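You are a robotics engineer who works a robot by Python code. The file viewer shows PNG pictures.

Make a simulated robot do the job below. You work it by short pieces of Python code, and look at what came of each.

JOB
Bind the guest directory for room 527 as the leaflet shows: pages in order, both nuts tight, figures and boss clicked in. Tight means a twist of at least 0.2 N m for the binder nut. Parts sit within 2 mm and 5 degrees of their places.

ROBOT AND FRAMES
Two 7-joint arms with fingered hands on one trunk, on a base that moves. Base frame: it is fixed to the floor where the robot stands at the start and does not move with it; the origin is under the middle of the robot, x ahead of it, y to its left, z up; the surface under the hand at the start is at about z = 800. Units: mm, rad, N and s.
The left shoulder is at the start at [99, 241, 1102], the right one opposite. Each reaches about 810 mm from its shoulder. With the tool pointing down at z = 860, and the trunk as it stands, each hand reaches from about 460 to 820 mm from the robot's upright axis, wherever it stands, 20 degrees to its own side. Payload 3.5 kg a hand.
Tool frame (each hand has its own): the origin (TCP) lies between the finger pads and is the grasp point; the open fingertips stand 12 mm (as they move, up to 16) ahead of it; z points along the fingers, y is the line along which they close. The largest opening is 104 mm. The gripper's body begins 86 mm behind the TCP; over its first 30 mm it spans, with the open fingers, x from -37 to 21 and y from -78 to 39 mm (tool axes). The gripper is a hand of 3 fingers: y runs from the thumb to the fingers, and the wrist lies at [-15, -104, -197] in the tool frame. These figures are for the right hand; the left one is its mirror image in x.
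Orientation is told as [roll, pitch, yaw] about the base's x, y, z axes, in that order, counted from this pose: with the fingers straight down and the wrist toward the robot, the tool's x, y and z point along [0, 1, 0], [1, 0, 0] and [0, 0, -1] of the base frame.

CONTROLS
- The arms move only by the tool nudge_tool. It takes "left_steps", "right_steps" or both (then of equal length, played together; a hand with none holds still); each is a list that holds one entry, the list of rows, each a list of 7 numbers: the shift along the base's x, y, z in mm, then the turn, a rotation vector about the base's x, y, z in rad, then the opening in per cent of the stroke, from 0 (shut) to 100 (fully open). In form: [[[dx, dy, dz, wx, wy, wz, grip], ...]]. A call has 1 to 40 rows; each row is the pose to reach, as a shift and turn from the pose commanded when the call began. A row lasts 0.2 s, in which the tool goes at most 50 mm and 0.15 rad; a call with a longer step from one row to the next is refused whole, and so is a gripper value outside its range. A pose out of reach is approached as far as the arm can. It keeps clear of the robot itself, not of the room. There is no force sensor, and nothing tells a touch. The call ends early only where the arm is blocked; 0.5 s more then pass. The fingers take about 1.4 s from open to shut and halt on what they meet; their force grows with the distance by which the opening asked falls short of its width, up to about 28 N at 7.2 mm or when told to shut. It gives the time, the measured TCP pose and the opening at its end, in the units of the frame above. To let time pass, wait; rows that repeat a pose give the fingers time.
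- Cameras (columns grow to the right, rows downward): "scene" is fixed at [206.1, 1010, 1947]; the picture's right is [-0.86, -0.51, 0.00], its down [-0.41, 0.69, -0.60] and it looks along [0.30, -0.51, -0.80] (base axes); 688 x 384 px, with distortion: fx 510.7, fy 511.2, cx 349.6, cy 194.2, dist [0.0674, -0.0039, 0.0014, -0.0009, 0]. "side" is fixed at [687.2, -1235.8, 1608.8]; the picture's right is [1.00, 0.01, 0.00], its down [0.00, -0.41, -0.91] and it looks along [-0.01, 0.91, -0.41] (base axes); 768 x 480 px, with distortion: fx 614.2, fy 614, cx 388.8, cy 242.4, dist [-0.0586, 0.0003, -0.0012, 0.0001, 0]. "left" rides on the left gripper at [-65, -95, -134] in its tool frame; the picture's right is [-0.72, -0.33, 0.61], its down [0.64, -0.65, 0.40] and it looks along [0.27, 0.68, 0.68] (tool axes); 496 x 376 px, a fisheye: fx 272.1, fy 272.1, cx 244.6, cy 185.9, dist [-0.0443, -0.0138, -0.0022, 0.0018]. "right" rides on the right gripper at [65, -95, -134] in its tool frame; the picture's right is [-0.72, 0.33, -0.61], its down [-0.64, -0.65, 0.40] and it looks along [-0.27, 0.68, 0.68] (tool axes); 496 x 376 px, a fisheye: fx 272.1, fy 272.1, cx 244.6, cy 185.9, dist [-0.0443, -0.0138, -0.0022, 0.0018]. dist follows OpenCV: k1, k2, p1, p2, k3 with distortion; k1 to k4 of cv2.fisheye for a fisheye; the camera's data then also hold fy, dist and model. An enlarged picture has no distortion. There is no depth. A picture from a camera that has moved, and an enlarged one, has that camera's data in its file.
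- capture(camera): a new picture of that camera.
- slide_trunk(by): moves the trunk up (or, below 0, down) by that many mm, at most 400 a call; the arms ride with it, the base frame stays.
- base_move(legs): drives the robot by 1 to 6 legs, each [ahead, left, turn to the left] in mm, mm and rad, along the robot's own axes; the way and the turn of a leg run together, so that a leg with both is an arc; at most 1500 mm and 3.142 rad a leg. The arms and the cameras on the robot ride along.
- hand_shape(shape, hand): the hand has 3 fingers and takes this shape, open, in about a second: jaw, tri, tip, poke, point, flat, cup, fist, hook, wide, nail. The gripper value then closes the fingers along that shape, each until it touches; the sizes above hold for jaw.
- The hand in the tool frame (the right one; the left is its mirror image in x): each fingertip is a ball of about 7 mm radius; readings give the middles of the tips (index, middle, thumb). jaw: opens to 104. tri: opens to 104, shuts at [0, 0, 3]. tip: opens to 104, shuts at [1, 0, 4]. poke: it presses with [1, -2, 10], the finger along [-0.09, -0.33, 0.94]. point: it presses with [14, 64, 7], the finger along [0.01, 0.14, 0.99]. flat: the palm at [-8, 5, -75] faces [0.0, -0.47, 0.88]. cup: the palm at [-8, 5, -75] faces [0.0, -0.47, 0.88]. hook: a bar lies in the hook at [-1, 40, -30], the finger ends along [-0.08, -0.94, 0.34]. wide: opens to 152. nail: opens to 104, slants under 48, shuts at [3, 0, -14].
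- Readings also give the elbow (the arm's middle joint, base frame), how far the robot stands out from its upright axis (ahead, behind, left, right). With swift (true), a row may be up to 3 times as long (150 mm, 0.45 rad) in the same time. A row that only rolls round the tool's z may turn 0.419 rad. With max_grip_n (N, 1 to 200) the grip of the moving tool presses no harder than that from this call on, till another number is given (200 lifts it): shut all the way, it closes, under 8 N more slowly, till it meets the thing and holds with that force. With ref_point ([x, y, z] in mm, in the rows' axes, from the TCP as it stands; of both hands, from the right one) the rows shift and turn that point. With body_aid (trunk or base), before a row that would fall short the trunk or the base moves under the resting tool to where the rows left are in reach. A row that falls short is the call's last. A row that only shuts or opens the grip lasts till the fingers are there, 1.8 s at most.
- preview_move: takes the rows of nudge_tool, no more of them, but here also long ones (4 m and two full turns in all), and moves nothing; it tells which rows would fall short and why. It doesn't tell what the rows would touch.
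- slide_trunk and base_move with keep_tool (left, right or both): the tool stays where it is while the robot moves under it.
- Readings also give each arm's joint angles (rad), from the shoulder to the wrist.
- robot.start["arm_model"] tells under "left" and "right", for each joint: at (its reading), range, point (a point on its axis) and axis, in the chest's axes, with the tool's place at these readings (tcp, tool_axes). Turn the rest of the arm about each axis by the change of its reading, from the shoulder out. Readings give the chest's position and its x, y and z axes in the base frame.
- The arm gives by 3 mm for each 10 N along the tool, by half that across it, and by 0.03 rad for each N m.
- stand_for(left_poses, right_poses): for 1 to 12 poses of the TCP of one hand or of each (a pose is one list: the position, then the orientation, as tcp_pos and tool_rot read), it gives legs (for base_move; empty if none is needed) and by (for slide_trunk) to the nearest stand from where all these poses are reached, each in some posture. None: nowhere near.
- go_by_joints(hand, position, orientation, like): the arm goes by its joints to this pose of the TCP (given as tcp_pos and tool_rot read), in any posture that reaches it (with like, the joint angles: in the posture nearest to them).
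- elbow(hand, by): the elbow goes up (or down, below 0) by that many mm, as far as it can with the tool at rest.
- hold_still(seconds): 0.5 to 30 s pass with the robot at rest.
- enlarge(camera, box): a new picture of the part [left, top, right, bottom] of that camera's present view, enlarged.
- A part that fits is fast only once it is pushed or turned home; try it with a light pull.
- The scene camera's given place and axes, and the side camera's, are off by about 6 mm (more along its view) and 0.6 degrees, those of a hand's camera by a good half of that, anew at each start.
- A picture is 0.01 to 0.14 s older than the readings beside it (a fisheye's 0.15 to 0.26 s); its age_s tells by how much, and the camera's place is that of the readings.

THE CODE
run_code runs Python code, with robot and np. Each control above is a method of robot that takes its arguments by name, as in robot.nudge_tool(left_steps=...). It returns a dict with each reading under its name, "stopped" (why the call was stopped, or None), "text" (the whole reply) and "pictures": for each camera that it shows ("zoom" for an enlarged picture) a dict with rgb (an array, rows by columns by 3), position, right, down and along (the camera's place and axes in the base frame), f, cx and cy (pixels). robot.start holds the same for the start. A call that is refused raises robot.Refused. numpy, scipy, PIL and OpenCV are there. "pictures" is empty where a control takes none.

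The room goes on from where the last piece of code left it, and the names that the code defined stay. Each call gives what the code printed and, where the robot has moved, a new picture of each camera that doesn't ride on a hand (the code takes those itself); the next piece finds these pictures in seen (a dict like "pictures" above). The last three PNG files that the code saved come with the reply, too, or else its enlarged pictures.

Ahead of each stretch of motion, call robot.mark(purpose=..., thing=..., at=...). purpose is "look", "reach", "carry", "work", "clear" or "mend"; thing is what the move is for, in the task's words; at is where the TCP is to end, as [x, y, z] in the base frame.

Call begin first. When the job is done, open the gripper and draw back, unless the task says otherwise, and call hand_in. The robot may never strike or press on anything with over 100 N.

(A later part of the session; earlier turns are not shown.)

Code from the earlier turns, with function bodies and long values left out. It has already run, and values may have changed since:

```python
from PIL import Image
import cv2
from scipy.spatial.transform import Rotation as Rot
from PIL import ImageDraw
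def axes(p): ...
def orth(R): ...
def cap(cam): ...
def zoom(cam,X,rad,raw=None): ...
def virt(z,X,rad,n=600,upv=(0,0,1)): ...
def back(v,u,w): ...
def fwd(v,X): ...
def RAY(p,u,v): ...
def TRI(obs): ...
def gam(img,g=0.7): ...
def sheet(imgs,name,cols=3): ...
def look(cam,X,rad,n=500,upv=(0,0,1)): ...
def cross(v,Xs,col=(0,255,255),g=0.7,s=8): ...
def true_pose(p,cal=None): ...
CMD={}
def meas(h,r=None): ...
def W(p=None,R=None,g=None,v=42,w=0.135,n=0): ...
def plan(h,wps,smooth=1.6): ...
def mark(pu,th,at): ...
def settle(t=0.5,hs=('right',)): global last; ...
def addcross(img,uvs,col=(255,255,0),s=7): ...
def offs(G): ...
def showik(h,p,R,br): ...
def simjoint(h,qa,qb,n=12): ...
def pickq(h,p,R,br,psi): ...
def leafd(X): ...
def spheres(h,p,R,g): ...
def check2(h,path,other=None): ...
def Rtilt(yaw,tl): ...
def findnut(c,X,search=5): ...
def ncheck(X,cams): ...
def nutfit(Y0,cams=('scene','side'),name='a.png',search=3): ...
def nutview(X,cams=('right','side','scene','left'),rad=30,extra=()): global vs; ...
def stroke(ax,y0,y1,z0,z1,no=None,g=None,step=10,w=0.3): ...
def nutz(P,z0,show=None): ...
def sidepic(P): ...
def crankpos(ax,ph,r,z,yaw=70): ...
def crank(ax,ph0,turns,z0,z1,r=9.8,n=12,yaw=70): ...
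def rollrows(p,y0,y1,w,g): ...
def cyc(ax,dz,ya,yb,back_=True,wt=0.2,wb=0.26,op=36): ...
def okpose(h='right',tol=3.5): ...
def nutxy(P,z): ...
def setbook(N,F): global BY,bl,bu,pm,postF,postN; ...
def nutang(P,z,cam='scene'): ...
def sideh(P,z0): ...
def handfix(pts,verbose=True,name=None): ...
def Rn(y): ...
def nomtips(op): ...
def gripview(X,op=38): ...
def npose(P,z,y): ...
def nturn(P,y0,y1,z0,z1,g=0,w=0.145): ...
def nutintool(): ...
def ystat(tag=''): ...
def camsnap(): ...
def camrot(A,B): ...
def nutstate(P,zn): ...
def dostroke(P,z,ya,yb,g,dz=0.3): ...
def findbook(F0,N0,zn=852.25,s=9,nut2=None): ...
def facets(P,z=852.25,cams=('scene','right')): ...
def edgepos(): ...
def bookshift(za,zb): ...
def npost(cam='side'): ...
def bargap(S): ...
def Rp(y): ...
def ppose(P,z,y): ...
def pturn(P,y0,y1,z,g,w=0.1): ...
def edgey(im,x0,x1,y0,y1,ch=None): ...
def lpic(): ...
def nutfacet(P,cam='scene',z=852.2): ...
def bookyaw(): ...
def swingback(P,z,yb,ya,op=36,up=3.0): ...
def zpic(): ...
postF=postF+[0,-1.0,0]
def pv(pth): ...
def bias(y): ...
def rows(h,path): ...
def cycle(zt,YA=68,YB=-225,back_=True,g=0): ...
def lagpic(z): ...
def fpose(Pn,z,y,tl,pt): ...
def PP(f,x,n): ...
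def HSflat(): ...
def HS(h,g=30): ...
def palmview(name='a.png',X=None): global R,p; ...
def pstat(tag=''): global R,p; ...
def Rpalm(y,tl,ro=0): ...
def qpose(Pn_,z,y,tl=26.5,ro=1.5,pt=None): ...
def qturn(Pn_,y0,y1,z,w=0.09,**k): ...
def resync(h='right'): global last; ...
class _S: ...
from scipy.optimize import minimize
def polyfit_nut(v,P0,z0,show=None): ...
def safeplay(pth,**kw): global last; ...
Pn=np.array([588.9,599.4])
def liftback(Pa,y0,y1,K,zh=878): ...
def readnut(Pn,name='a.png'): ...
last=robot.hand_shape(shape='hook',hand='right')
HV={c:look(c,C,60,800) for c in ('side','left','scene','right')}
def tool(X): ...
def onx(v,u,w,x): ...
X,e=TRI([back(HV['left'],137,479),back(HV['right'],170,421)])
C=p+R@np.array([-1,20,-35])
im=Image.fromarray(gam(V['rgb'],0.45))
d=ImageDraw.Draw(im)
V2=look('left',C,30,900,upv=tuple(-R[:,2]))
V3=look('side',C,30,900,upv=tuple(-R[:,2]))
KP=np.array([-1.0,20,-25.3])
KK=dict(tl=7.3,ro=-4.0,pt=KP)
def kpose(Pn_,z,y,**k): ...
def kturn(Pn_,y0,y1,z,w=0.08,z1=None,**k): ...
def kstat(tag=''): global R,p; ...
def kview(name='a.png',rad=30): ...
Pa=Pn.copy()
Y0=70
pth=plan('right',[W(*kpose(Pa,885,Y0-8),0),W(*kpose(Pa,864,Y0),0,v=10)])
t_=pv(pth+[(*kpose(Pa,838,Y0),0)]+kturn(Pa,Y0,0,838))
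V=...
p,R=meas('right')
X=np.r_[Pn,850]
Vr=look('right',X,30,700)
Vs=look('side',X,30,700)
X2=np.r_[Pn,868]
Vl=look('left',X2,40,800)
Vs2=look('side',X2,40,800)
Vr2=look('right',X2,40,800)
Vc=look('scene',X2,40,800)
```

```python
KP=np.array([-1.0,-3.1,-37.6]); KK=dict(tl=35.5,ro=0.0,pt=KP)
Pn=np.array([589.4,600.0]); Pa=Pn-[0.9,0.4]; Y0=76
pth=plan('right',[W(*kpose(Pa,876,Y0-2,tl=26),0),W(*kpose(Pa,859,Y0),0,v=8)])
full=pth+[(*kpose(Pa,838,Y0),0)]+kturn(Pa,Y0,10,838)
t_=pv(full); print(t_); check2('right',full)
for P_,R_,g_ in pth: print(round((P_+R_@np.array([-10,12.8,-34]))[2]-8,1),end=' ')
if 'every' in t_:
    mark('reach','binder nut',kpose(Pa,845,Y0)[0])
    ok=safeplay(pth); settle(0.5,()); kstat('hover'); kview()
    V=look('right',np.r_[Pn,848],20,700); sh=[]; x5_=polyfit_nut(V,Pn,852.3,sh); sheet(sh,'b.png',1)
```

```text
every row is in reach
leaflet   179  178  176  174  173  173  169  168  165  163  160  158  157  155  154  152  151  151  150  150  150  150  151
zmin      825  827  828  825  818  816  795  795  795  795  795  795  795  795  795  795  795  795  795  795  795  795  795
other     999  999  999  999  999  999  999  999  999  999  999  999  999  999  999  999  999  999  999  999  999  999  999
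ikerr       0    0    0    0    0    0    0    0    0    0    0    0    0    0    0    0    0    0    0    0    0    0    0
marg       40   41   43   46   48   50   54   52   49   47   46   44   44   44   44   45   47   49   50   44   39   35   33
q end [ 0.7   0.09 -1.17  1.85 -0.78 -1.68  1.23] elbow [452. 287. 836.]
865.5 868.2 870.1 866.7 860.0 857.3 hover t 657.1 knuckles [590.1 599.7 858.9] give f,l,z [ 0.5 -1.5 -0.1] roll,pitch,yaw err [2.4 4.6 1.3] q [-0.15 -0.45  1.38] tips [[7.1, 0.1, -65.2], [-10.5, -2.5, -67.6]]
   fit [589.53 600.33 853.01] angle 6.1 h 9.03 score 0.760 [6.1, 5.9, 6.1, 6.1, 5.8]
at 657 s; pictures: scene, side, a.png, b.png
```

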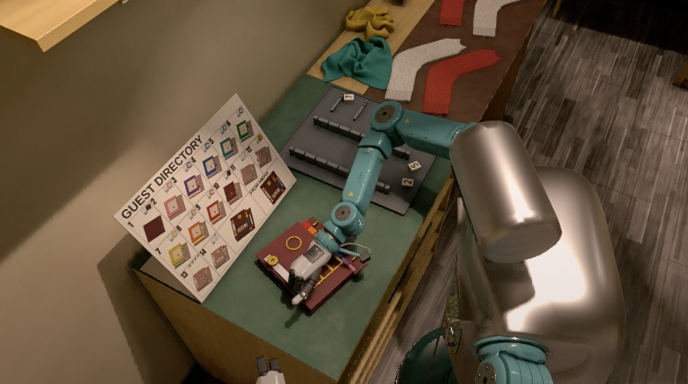

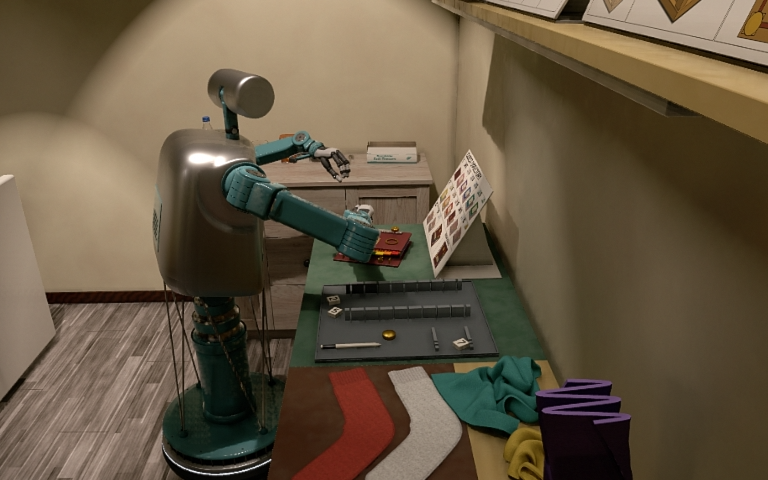

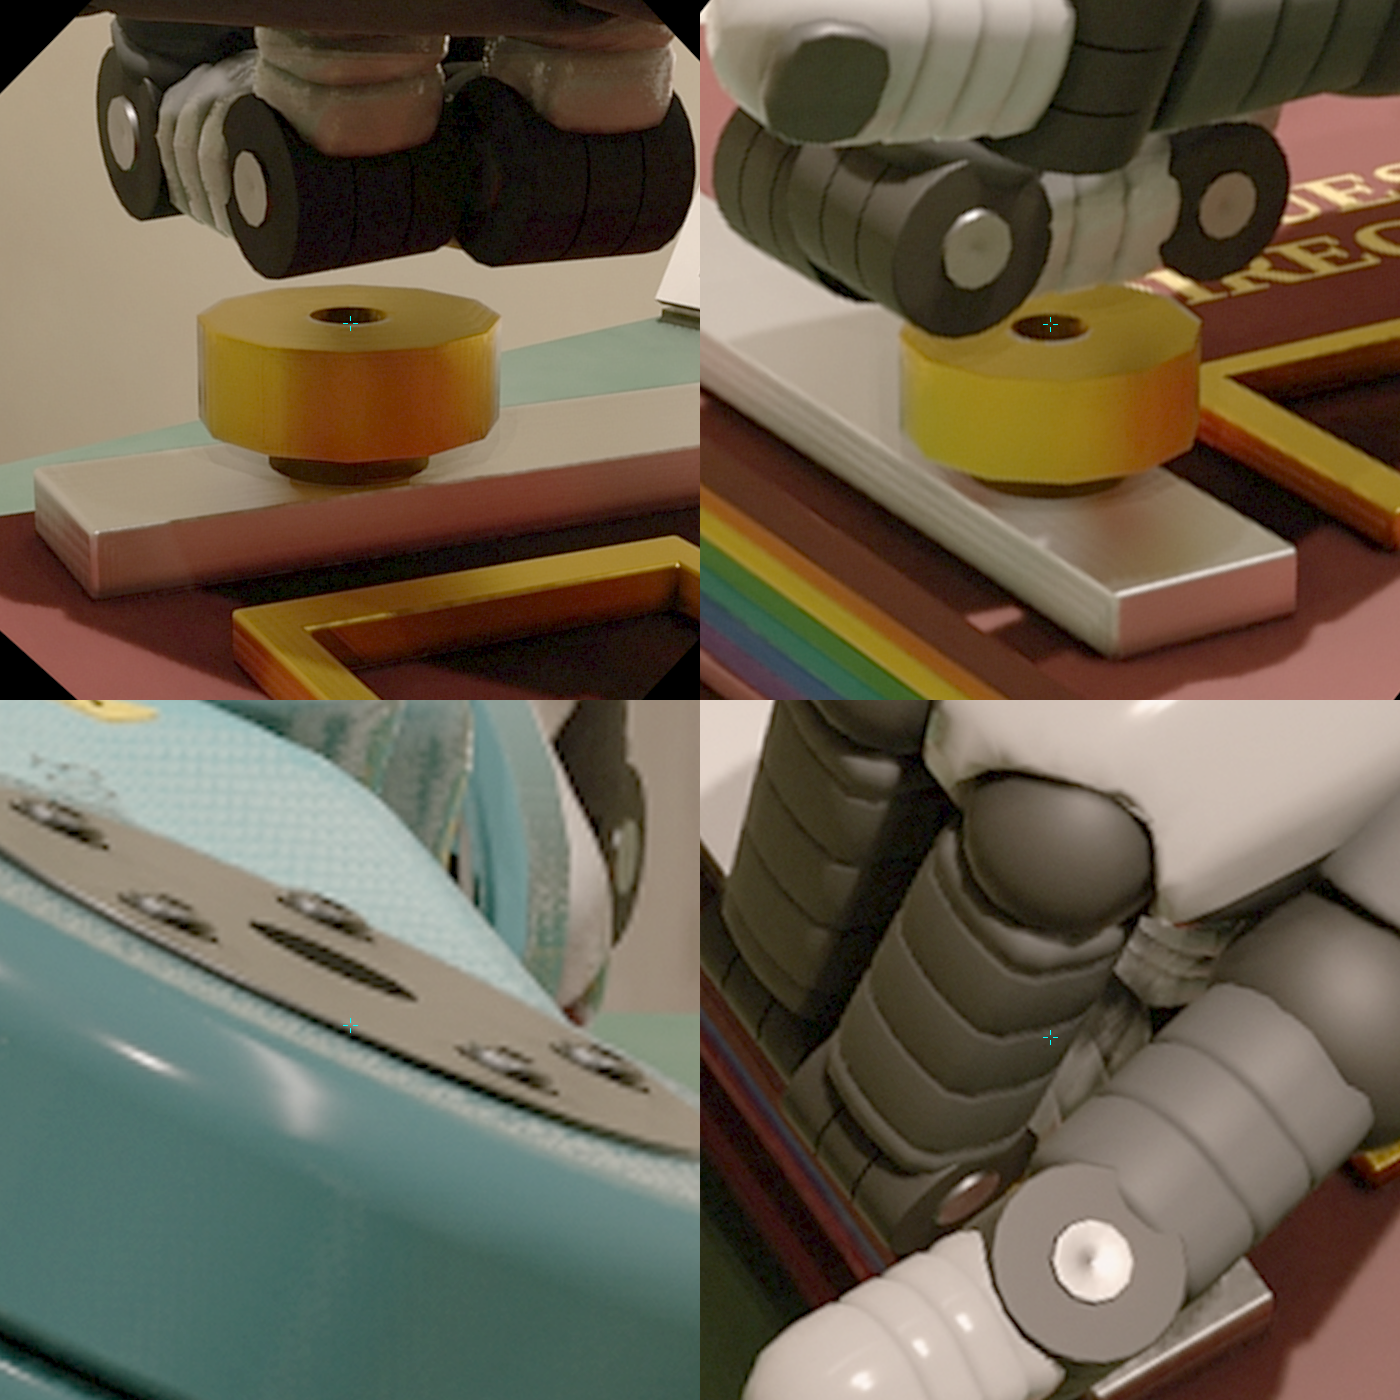

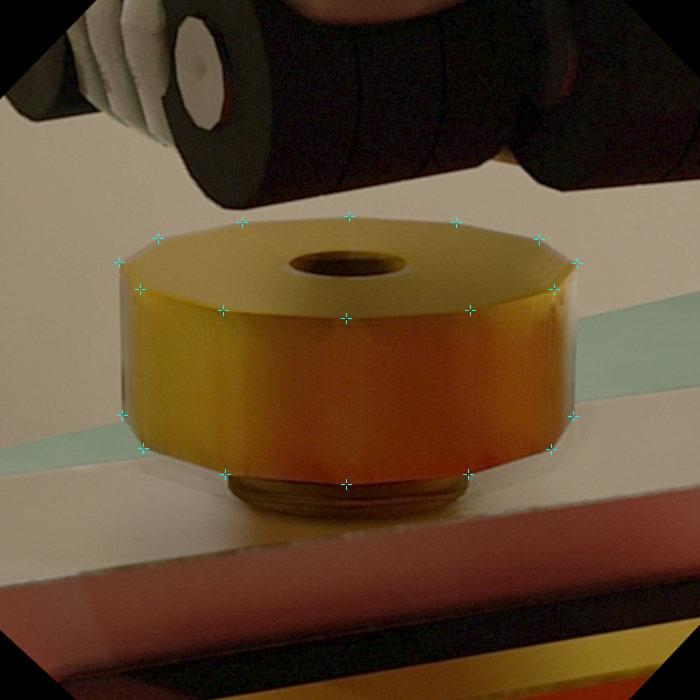

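```python
print(last['right_elbow'])
dz=1075-last['right_elbow'][2]
mark('reach','binder nut',kpose(Pa,845,Y0)[0])
last=robot.elbow(hand='right',by=float(dz)); kstat('elbow'); print(last['right_elbow'],last['stopped'])
Pa=Pn-[1.0,0.0]
mark('work','binder nut',kpose(Pa,842,Y0)[0])
ok=safeplay([(*kpose(Pa,z_,Y0),0) for z_ in (855,851,847.5,844.5,842.5)]); kstat('press'); print(last['right_elbow'])
kview()
V=look('right',np.r_[Pn,848],20,700); sh=[]; x5_=polyfit_nut(V,Pn,852.3,sh); sheet(sh,'b.png',1)
```

```text
[593.9, 157.1, 995.5]
elbow t 658.4 knuckles [589.9 599.8 859.1] give f,l,z [ 0.6 -1.3  0.1] roll,pitch,yaw err [3.3 1.6 1.9] q [-0.54 -0.58  2.04] tips [[7.1, 0.1, -65.2], [-10.5, -2.5, -67.6]]
[617.5, 194.3, 1079.1] None
press t 659.6 knuckles [588.9 601.4 854. ] give f,l,z [ 1.5 -0.1 11.5] roll,pitch,yaw err [-10.6  -2.5   1. ] q [-0.57 -0.59  2.05] tips [[7.1, 0.1, -65.2], [-10.1, -1.8, -68.9]]
[616.1, 197.6, 1070.1]
   fit [590.84 600.72 852.7 ] angle 8.6 h 9.10 score 0.578 [7.1, 7.0, 8.6, 8.7, 27.2]
at 660 s; pictures: scene, side, a.png, b.png
```

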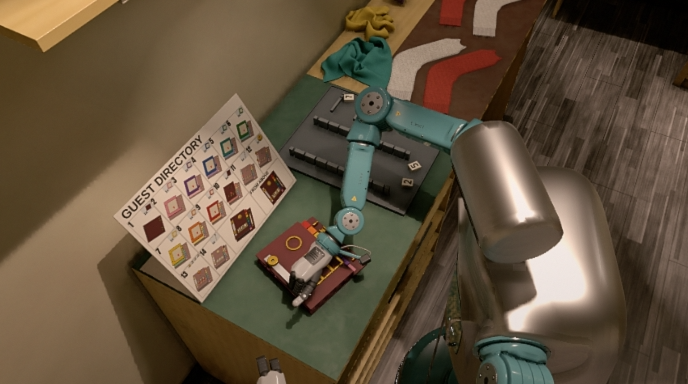

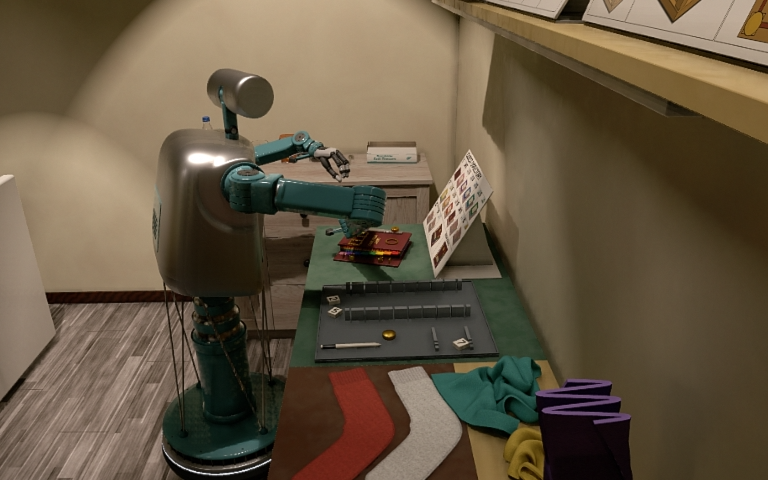

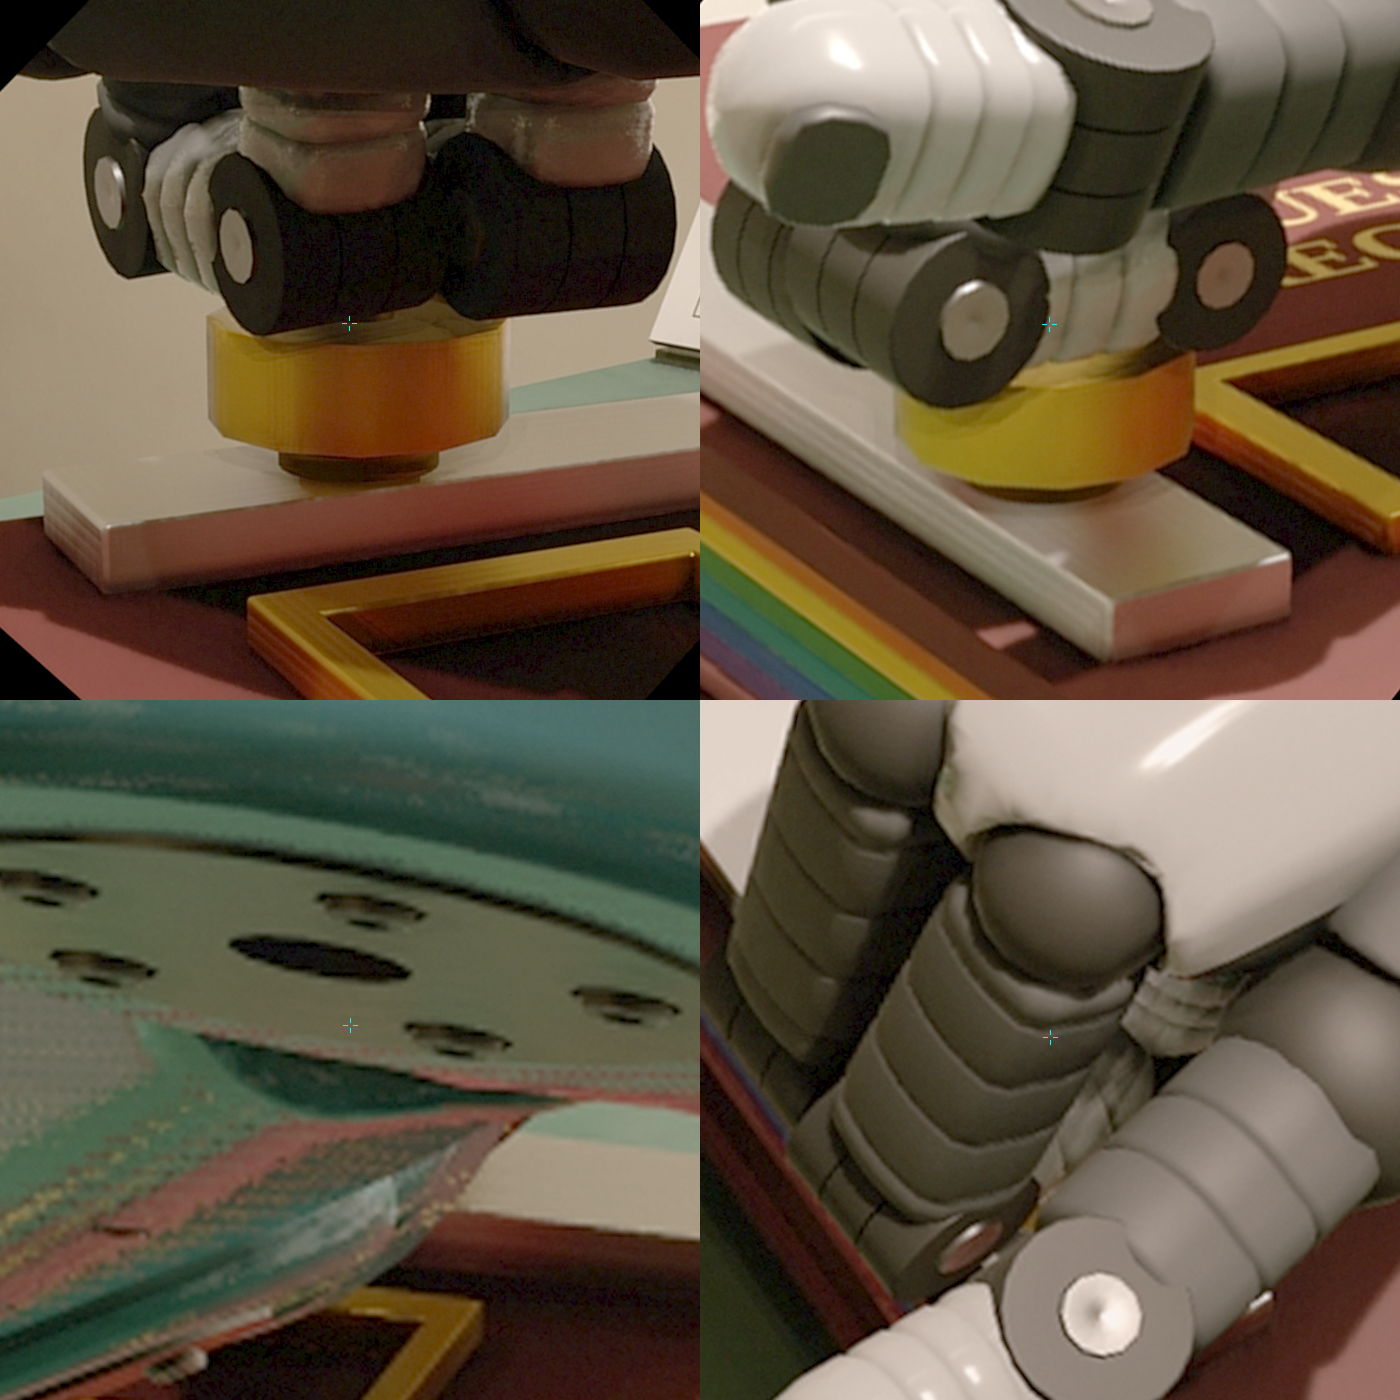

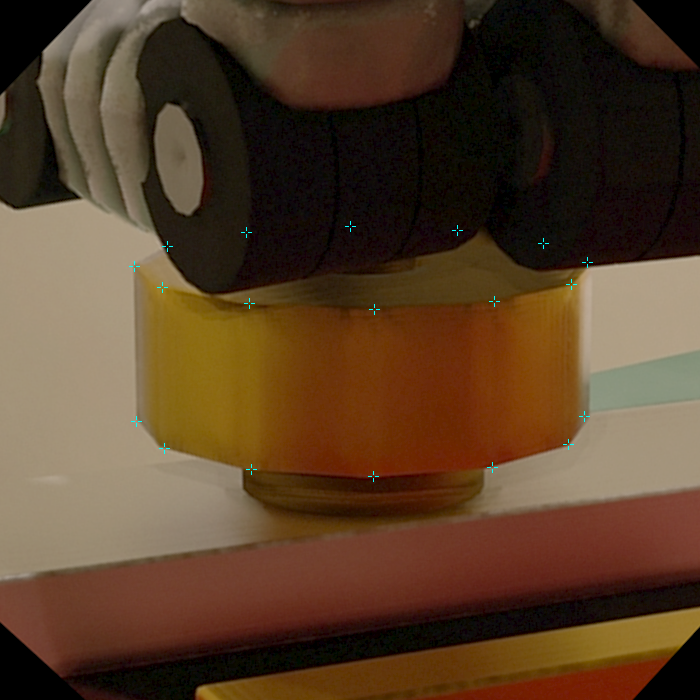

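```python
def rimview(): return look('right',np.r_[Pn,848],20,700)
V0=rimview(); ZK=843.0
mark('work','binder nut',kpose(Pa,ZK,Y0-60)[0])
ok=safeplay(kturn(Pa,Y0,Y0-20,ZK,w=0.08)); kstat('tw'); print('far',nutxy(postF+[2,2,0],852.2))
V1=rimview(); sh=[]; x6_=polyfit_nut(V1,Pn,852.3,sh); sheet([gam(V0['rgb'],0.6),gam(V1['rgb'],0.6)],'a.png',2)
```

```text
tw t 661.2 knuckles [588.2 602.7 852.4] give f,l,z [2.1 1.7 9.4] roll,pitch,yaw err [-14.5  -7.5   7.1] q [-0.3  -1.1   1.94] tips [[7.1, 0.1, -65.2], [-9.7, -2.2, -67.6]]
far (array([686.94, 577.52, 852.2 ]), np.float64(0.7710571009156658))
   fit [591.11 595.26 851.59] angle 20.4 h 9.72 score 0.362 [1.0, 8.7, 15.6, 20.4, 29.0]
at 661 s; pictures: scene, side, a.png
```

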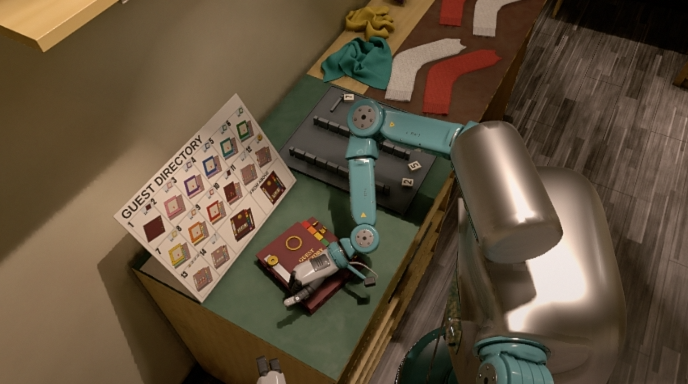

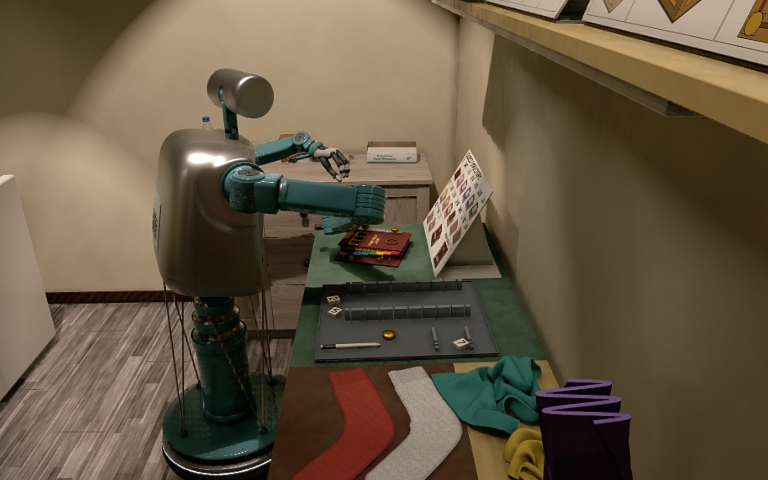

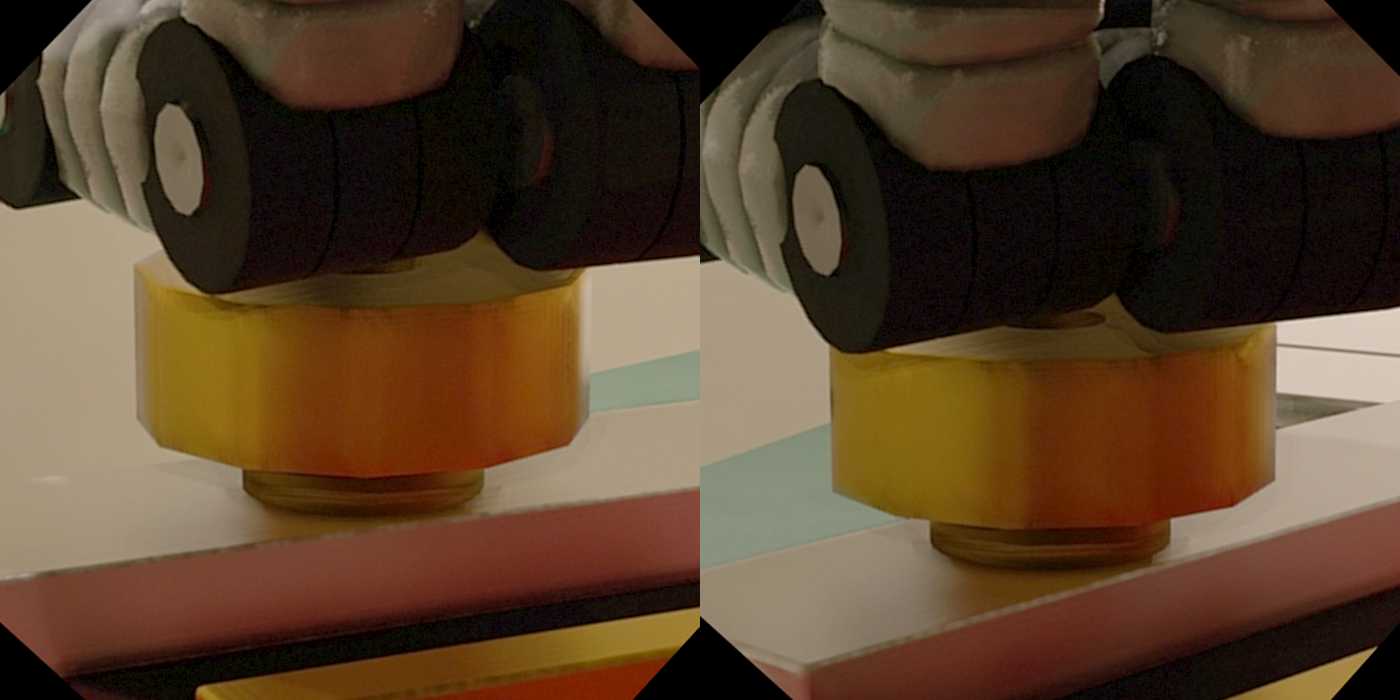

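```python
from scipy.ndimage import map_coordinates as mc
def rimfit(v,P0,z0=852.3,show=None,quiet=False):
    """angle of the nut from its lower edge and its two upright outlines"""
    I=cv2.GaussianBlur(gam(v['rgb'],0.6).astype(np.float32),(0,0),1.6); gx=np.gradient(I,axis=1); gy=np.gradient(I,axis=0)
    oc=true_pose(v['src'])[1]; t=np.linspace(0.04,0.96,16)
    dv=np.r_[P0[:2],z0]-oc; dv[2]=0; dv/=np.linalg.norm(dv); lat=np.array([-dv[1],dv[0],0])
    def edges(x):
        c=np.r_[P0[:2],z0-9.0]+x[0]*lat+x[3]*dv+[0,0,x[1]]
        k=np.radians(x[2]+15+30*np.arange(13)); V=c+13*np.c_[np.cos(k),np.sin(k),0*k]; E=[]
        for i in range(12):
            m=(V[i]+V[i+1])/2
            if (m-c)@(oc-m)>0: E.append((V[i],V[i+1]))
        s=fwd(v,V[:12])[:,0]
        for i in (s.argmin(),s.argmax()): E.append((V[i]+[0,0,0.5],V[i]+[0,0,7]))
        E=np.array(E); return fwd(v,E[:,0]),fwd(v,E[:,1]),c
    def score(x):
        A,B,_=edges(x); d=B-A; L=np.linalg.norm(d,axis=1); n=np.c_[-d[:,1],d[:,0]]/L[:,None]
        U=A[:,None]+d[:,None]*t[None,:,None]
        g=np.sqrt(sum((mc(gx[...,c],[U[...,1],U[...,0]],order=1)*n[:,:1]+mc(gy[...,c],[U[...,1],U[...,0]],order=1)*n[:,1:])**2 for c in range(3)))
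        return -((g/(g+5)).mean(1)*L).sum()/L.sum()
    # start from the yellow/orange area
    rgb=cv2.GaussianBlur(v['rgb'].astype(np.float32),(0,0),2); m=((rgb[...,2]<0.3*rgb[...,0])&(rgb[...,0]>25)).astype(np.uint8)
    c=[(score([a,b,th,0]),a,b) for a in np.arange(-4,4.1,0.25) for b in (0,) for th in (0,)]
    c=[(score([a,b,th,0]),a,b) for a in [q[1] for q in sorted(c)[:3]] for b in np.arange(-4,4.1,0.2) for th in (0,10,20)]
    _,a,b=min(c); res=[]
    for th in range(0,30,5):
        x0=np.array([a,b,th,0.]); r=minimize(score,x0,method='Nelder-Mead',options=dict(initial_simplex=np.vstack([x0,x0+np.diag([0.2,0.15,3,1.5])]),xatol=0.01,fatol=1e-5,maxfev=260)); res.append((r.fun,r.x))
    f,x=min(res,key=lambda a:a[0]); A,B,c=edges(x)
    if show is not None: show.append(addcross(gam(v['rgb'],0.6),np.r_[A,B],(0,255,255),3))
    if not quiet: print('   rim',(c+[0,0,9]).round(2),'angle %.1f'%(x[2]%30),'score %.3f'%-f,[round(float(a[1][2]%30),1) for a in res])
    return x[2]%30,c+[0,0,9]
sh=[]; rimfit(V0,Pn,show=sh); rimfit(V1,Pn,show=sh); sheet(sh,'a.png',2)
```

```text
rim [591.29 601.44 852.37] angle 9.9 score 0.716 [6.7, 6.6, 15.8, 15.8, 9.9, 25.7]
   rim [589.68 600.21 849.74] angle 5.1 score 0.734 [5.1, 5.1, 4.7, 5.1, 5.1, 4.7]
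at 661 s; pictures: a.png
```

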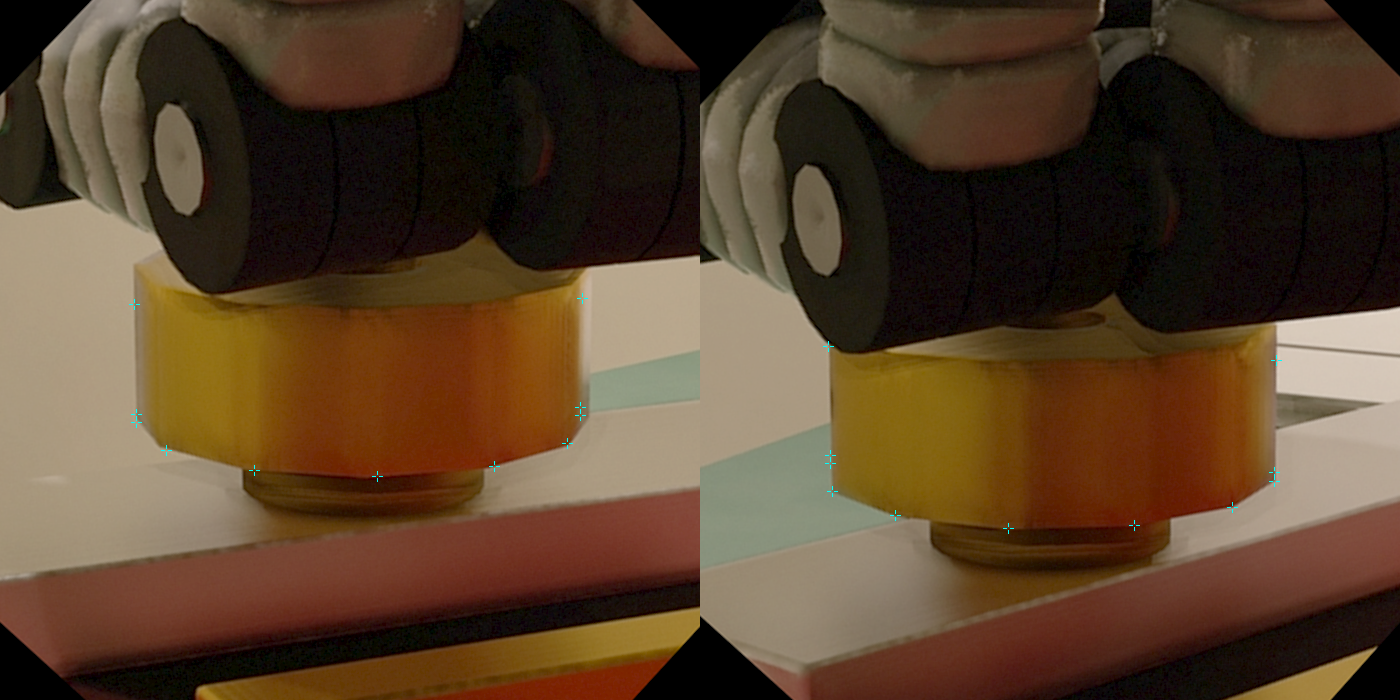

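```python
def relpose(tag=''):
    V=look('right',np.r_[Pn,848],22,770); sh=[]; a,c=rimfit(V,Pn,show=sh,quiet=True)
    Rc,oc=true_pose(V['src']); Rt=meas('right')[1]; pt=meas('right')[0]
    # nut in the tool frame, from the camera's own pose
    raw=V['src']; ct=Rc.T@(c-oc); nt=RcT@ct+ocT; d=KP-nt
    fwT=np.array([0,np.cos(np.radians(35.5)),np.sin(np.radians(35.5))]); upT=np.array([0,np.sin(np.radians(35.5)),-np.cos(np.radians(35.5))])
    print(tag,'angle %.1f'%a,'hand-nut f,l,up',np.round([d@fwT,d[0],d@upT],2)); return a,sh[0]
raw=cap('right'); Rc0=orth(axes(raw)); 
z_=zoom('right',np.r_[Pn,848],26)
def camT(v):
    Rc,oc=true_pose(v); Rraw,oraw=true_pose(cap('right')); return Rc,oc,Rraw,oraw
def relpose(tag=''):
    raw=cap('right'); V=virt(zoom('right',np.r_[Pn,848],27,raw),np.r_[Pn,848],22,770); sh=[]; a,c=rimfit(V,Pn,show=sh,quiet=True)
    Rraw=orth(axes(raw)); At=np.array([[-0.72,0.33,-0.61],[-0.64,-0.65,0.40],[-0.27,0.68,0.68]]).T
    global RT0,OT0
    if 'RT0' not in globals(): pt,Rt=meas('right'); RT0=Rt.T@Rraw; OT0=Rt.T@(np.array(raw['position'])-pt)
    nt=RT0@(Rraw.T@(c-np.array(raw['position'])))+OT0; d=KP-nt
    fwT=np.array([0,np.cos(np.radians(35.5)),np.sin(np.radians(35.5))]); upT=np.array([0,np.sin(np.radians(35.5)),-np.cos(np.radians(35.5))])
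    print(tag,'angle %.1f'%a,'hand-nut f,l,up',np.round([d@fwT,d[0],d@upT],2),'across view %.2f'%(0.49*(d@fwT)+0.87*d[0])); return a,sh[0]
settle(0.5,()); kstat('rest'); a1,im1=relpose('56'); print(OT0)
ok=safeplay(kturn(Pa,Y0-20,Y0-40,ZK,w=0.08)); settle(0.5,()); kstat('tw'); print('far',nutxy(postF+[2,2,0],852.2))
a2,im2=relpose('36'); sheet([im1,im2],'a.png',2)
```

```text
rest t 661.7 knuckles [588.2 602.7 852.5] give f,l,z [2.1 1.6 9.5] roll,pitch,yaw err [-14.6  -5.5   7.1] q [-0.3  -1.1   1.94] tips [[7.1, 0.1, -65.2], [-9.7, -2.2, -67.6]]
56 angle 6.1 hand-nut f,l,up [0.82 2.82 2.82] across view 2.85
[  65.25  -95.45 -132.21]
tw t 663.8 knuckles [588.5 605.3 853.8] give f,l,z [ 3.2  4.2 10.8] roll,pitch,yaw err [-5.7 -6.4  5.6] q [-0.14 -1.55  1.91] tips [[7.1, 0.1, -65.2], [-9.8, -1.8, -67.1]]
far (array([686.96, 577.39, 852.2 ]), np.float64(0.7701935383627837))
36 angle 3.3 hand-nut f,l,up [1.48 4.51 2.7 ] across view 4.65
at 664 s; pictures: scene, side, a.png
```

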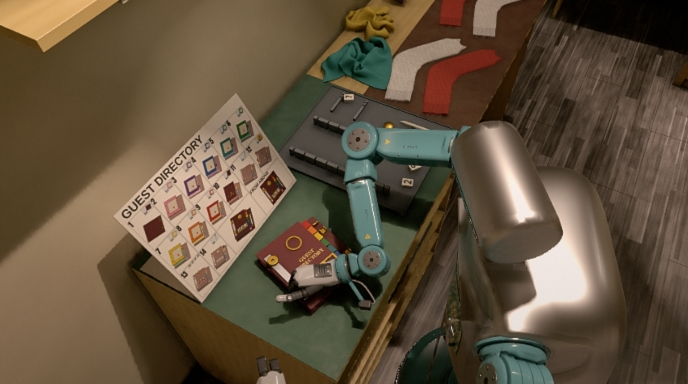

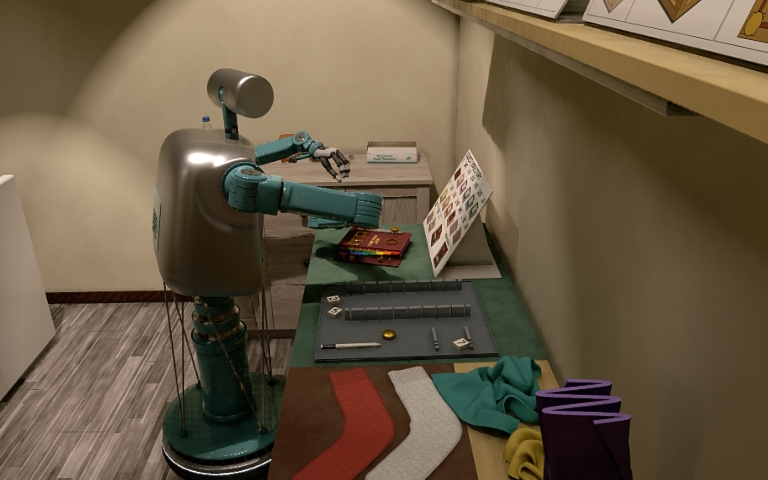

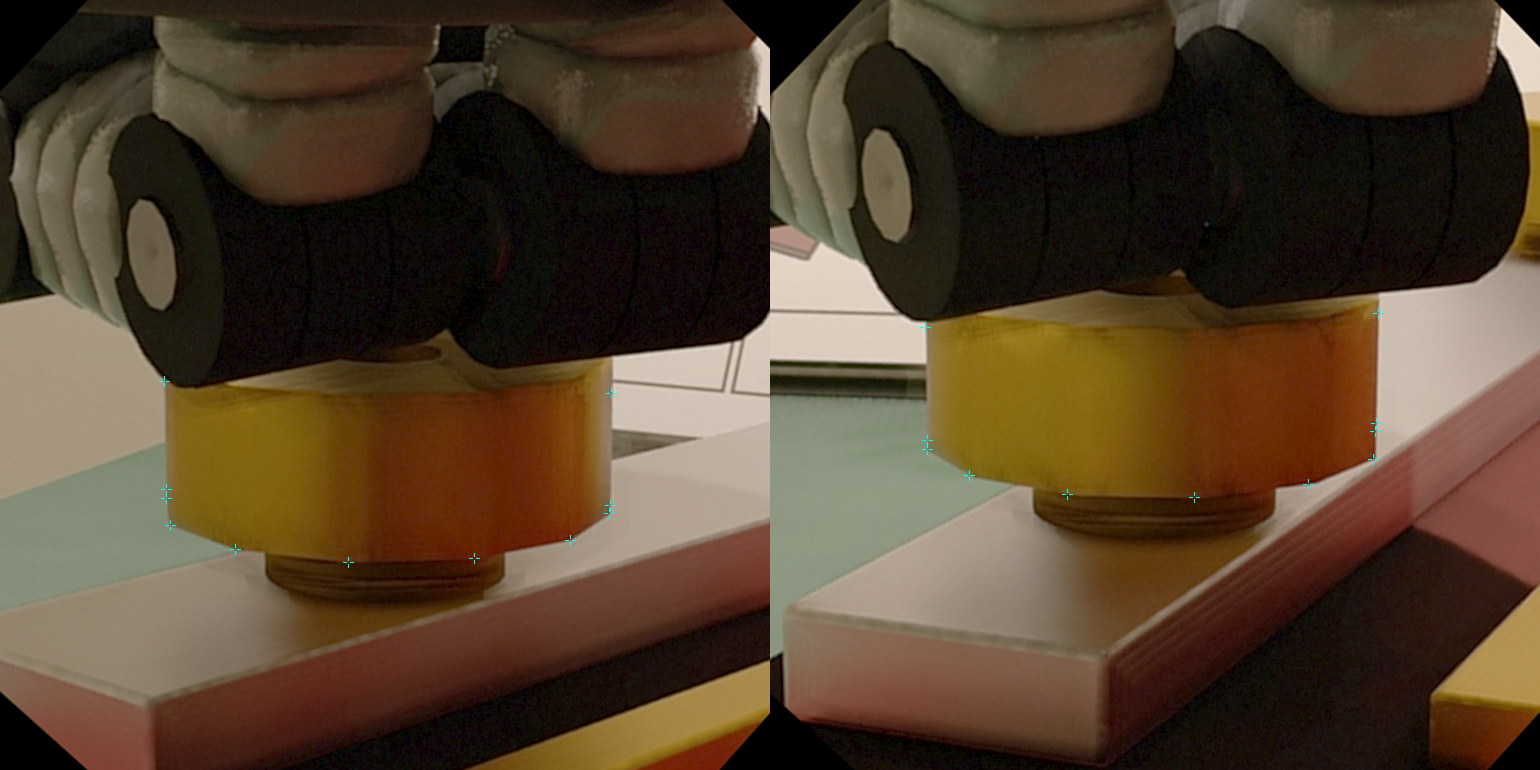

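```python
def ksh(y,df,dl): a=np.radians(y); return np.array([np.cos(a)*df-np.sin(a)*dl,np.sin(a)*df+np.cos(a)*dl])
def kcrank(Pa,y0,y1,z,s0,s1,w=0.07,**k):
    n=int(np.ceil(abs(np.radians(y1-y0))/w+0.8)); s=np.r_[0.6,np.ones(max(n-2,0)),0.6][:max(n,2)]; f=np.cumsum(s)/s.sum(); s0=np.array(s0,float); s1=np.array(s1,float)
    return [(*kpose(Pa+ksh(y0+(y1-y0)*a,*(s0+(s1-s0)*a)),z,y0+(y1-y0)*a,**k),0) for a in f]
ok=safeplay(kcrank(Pa,36,20,ZK,(0,0),(0,-3))); settle(0.5,()); kstat('tw'); print('far',nutxy(postF+[2,2,0],852.2))
a3,im3=relpose('20'); sheet([im2,im3],'a.png',2); kview('b.png')
```

```text
tw t 665.7 knuckles [589.6 601.7 853.3] give f,l,z [ 1.7  4.2 10.3] roll,pitch,yaw err [-5.7  2.6  2.9] q [-0.04 -1.85  1.92] tips [[7.1, 0.1, -65.2], [-9.8, -1.8, -67.1]]
far (array([686.92, 577.24, 852.2 ]), np.float64(0.7692091899637913))
20 angle 6.2 hand-nut f,l,up [0.45 2.36 2.79] across view 2.27
at 666 s; pictures: scene, side, a.png, b.png
```

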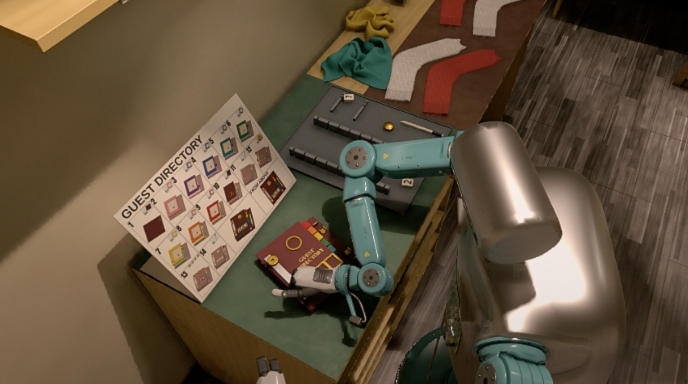

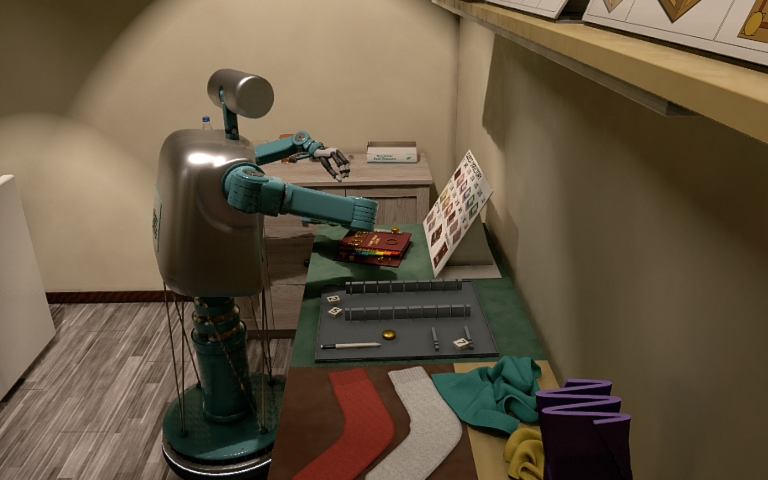

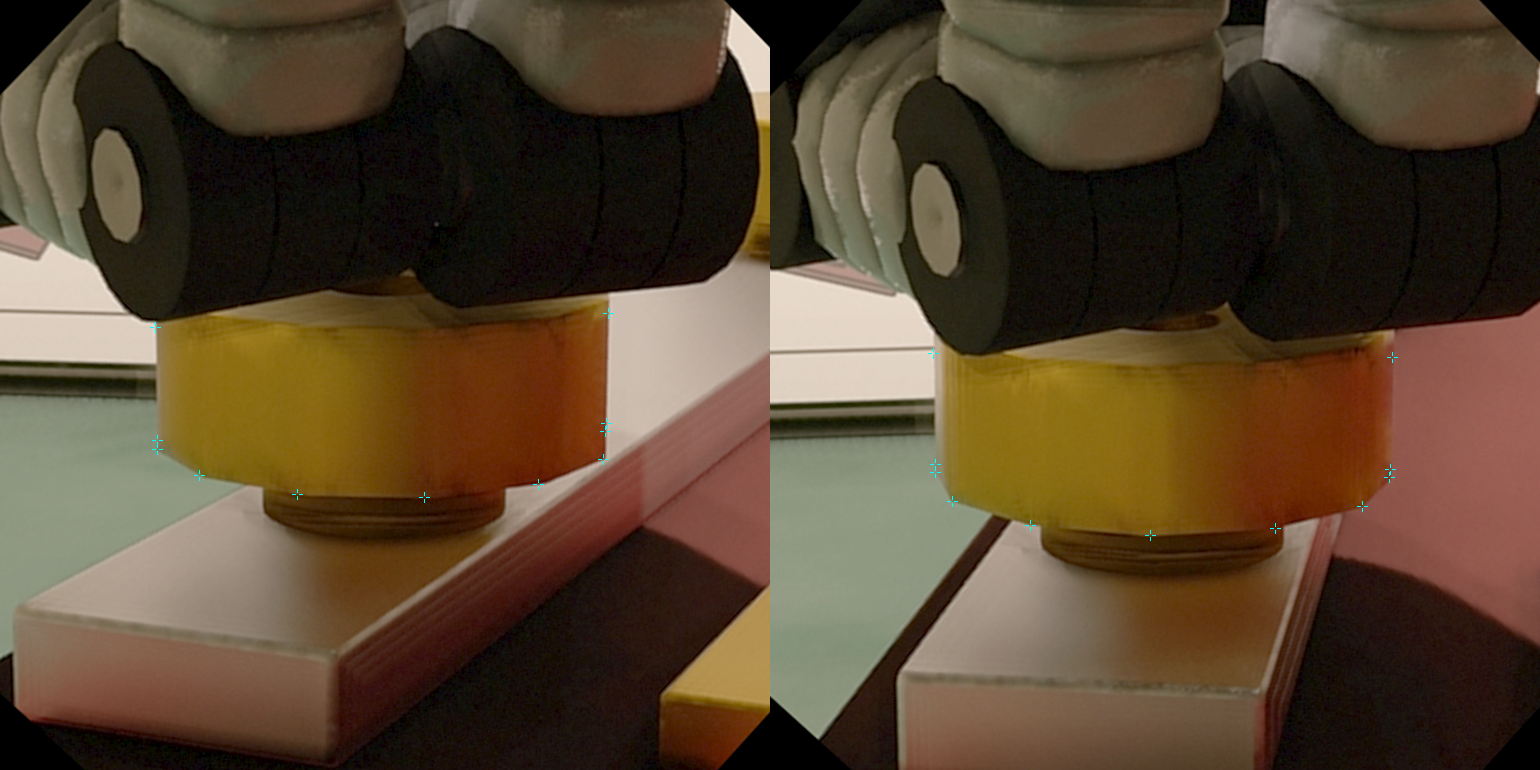

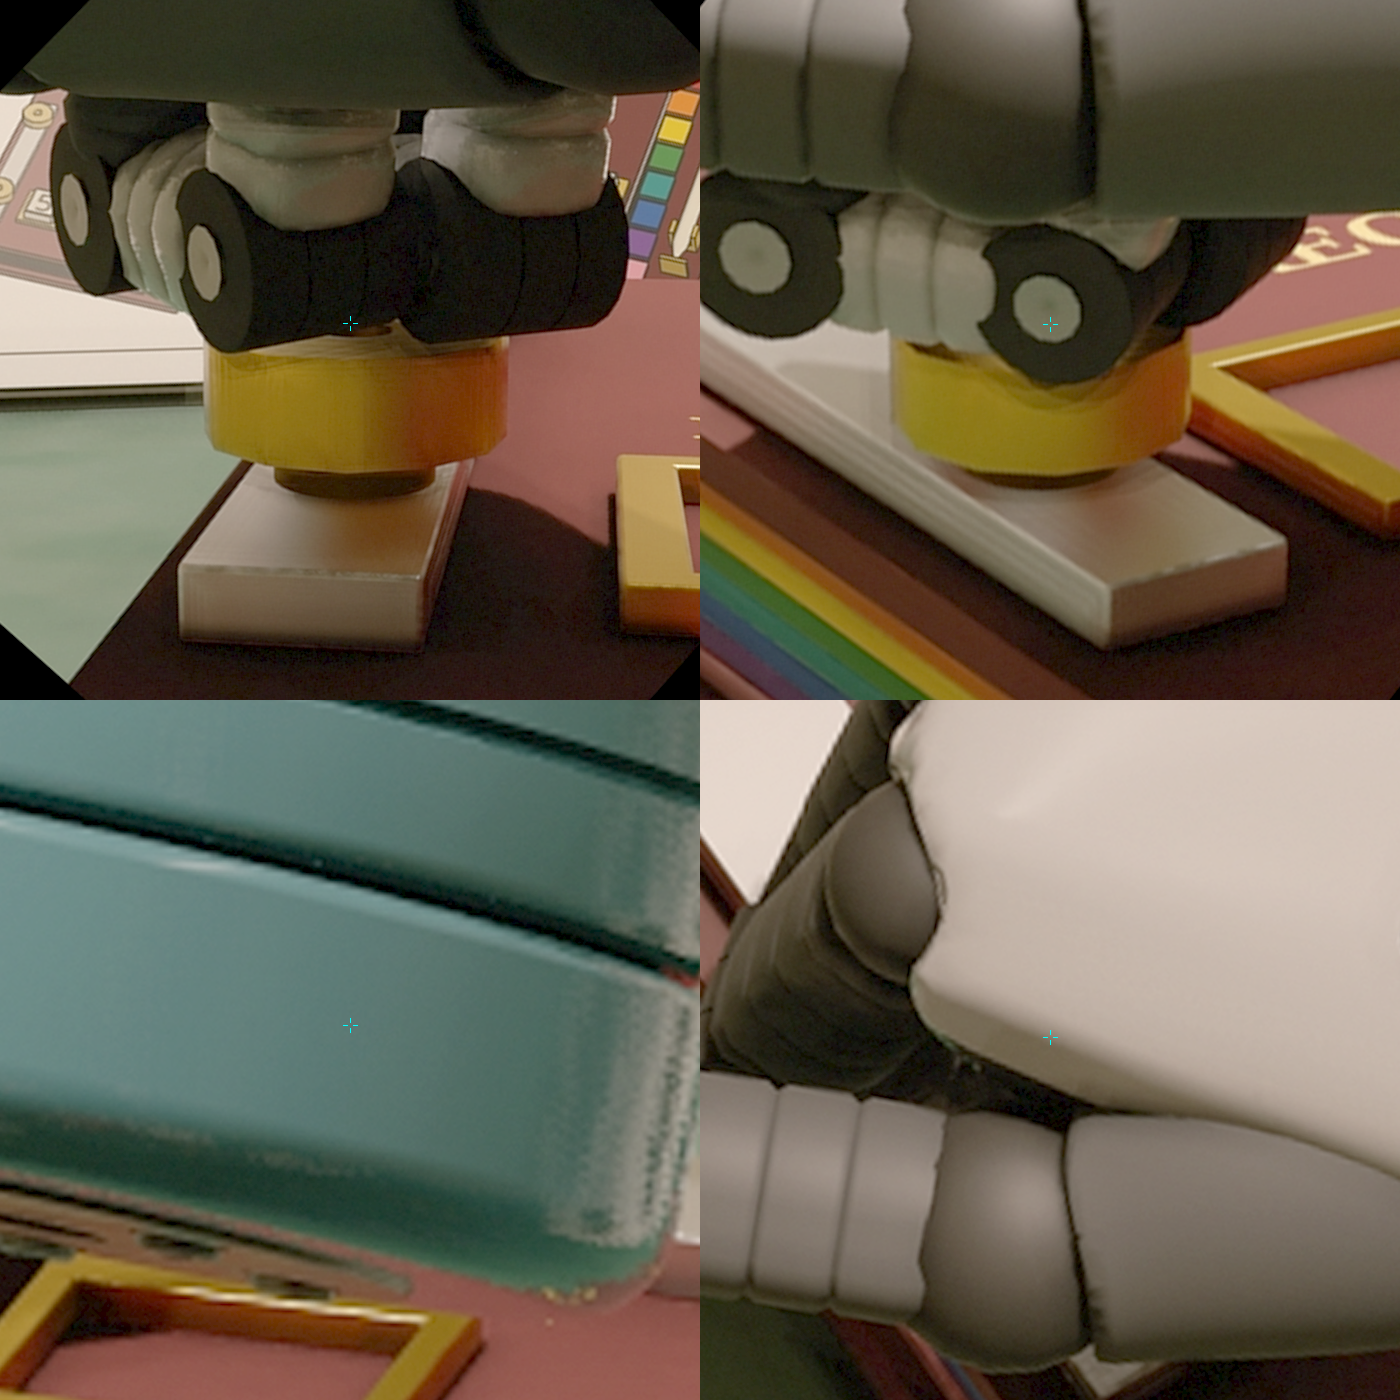

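```python
Pe=Pa+ksh(20,0,-3)
A=camsnap()
mark('clear','binder nut',kpose(Pe,860,20)[0])
ok=safeplay([(*kpose(Pe,z_,20),0) for z_ in (847,852,857,860)]); settle(0.5,()); kstat('up')
a4,im4=relpose('free'); V=look('right',np.r_[Pn,848],20,700); sh=[]; x7_=polyfit_nut(V,Pn,852.3,sh)
sheet([im3,im4],'a.png',2); print('far',nutxy(postF+[2,2,0],852.2))
```

```text
up t 667.2 knuckles [590.8 597.5 860.6] give f,l,z [ 1.4 -0.1  0.6] roll,pitch,yaw err [ 3.3 -2.4  3.3] q [-0.04 -1.86  1.92] tips [[7.1, 0.1, -65.2], [-9.9, -1.4, -68.0]]
free angle 5.6 hand-nut f,l,up [ 0.42 -2.86  8.94] across view -2.28
   fit [589.6  600.39 852.97] angle 6.1 h 9.02 score 0.783 [1.7, 6.1, 6.1, 19.7, 6.1]
far (array([686.99, 577.14, 852.2 ]), np.float64(0.7688294384270434))
at 667 s; pictures: scene, side, a.png
```

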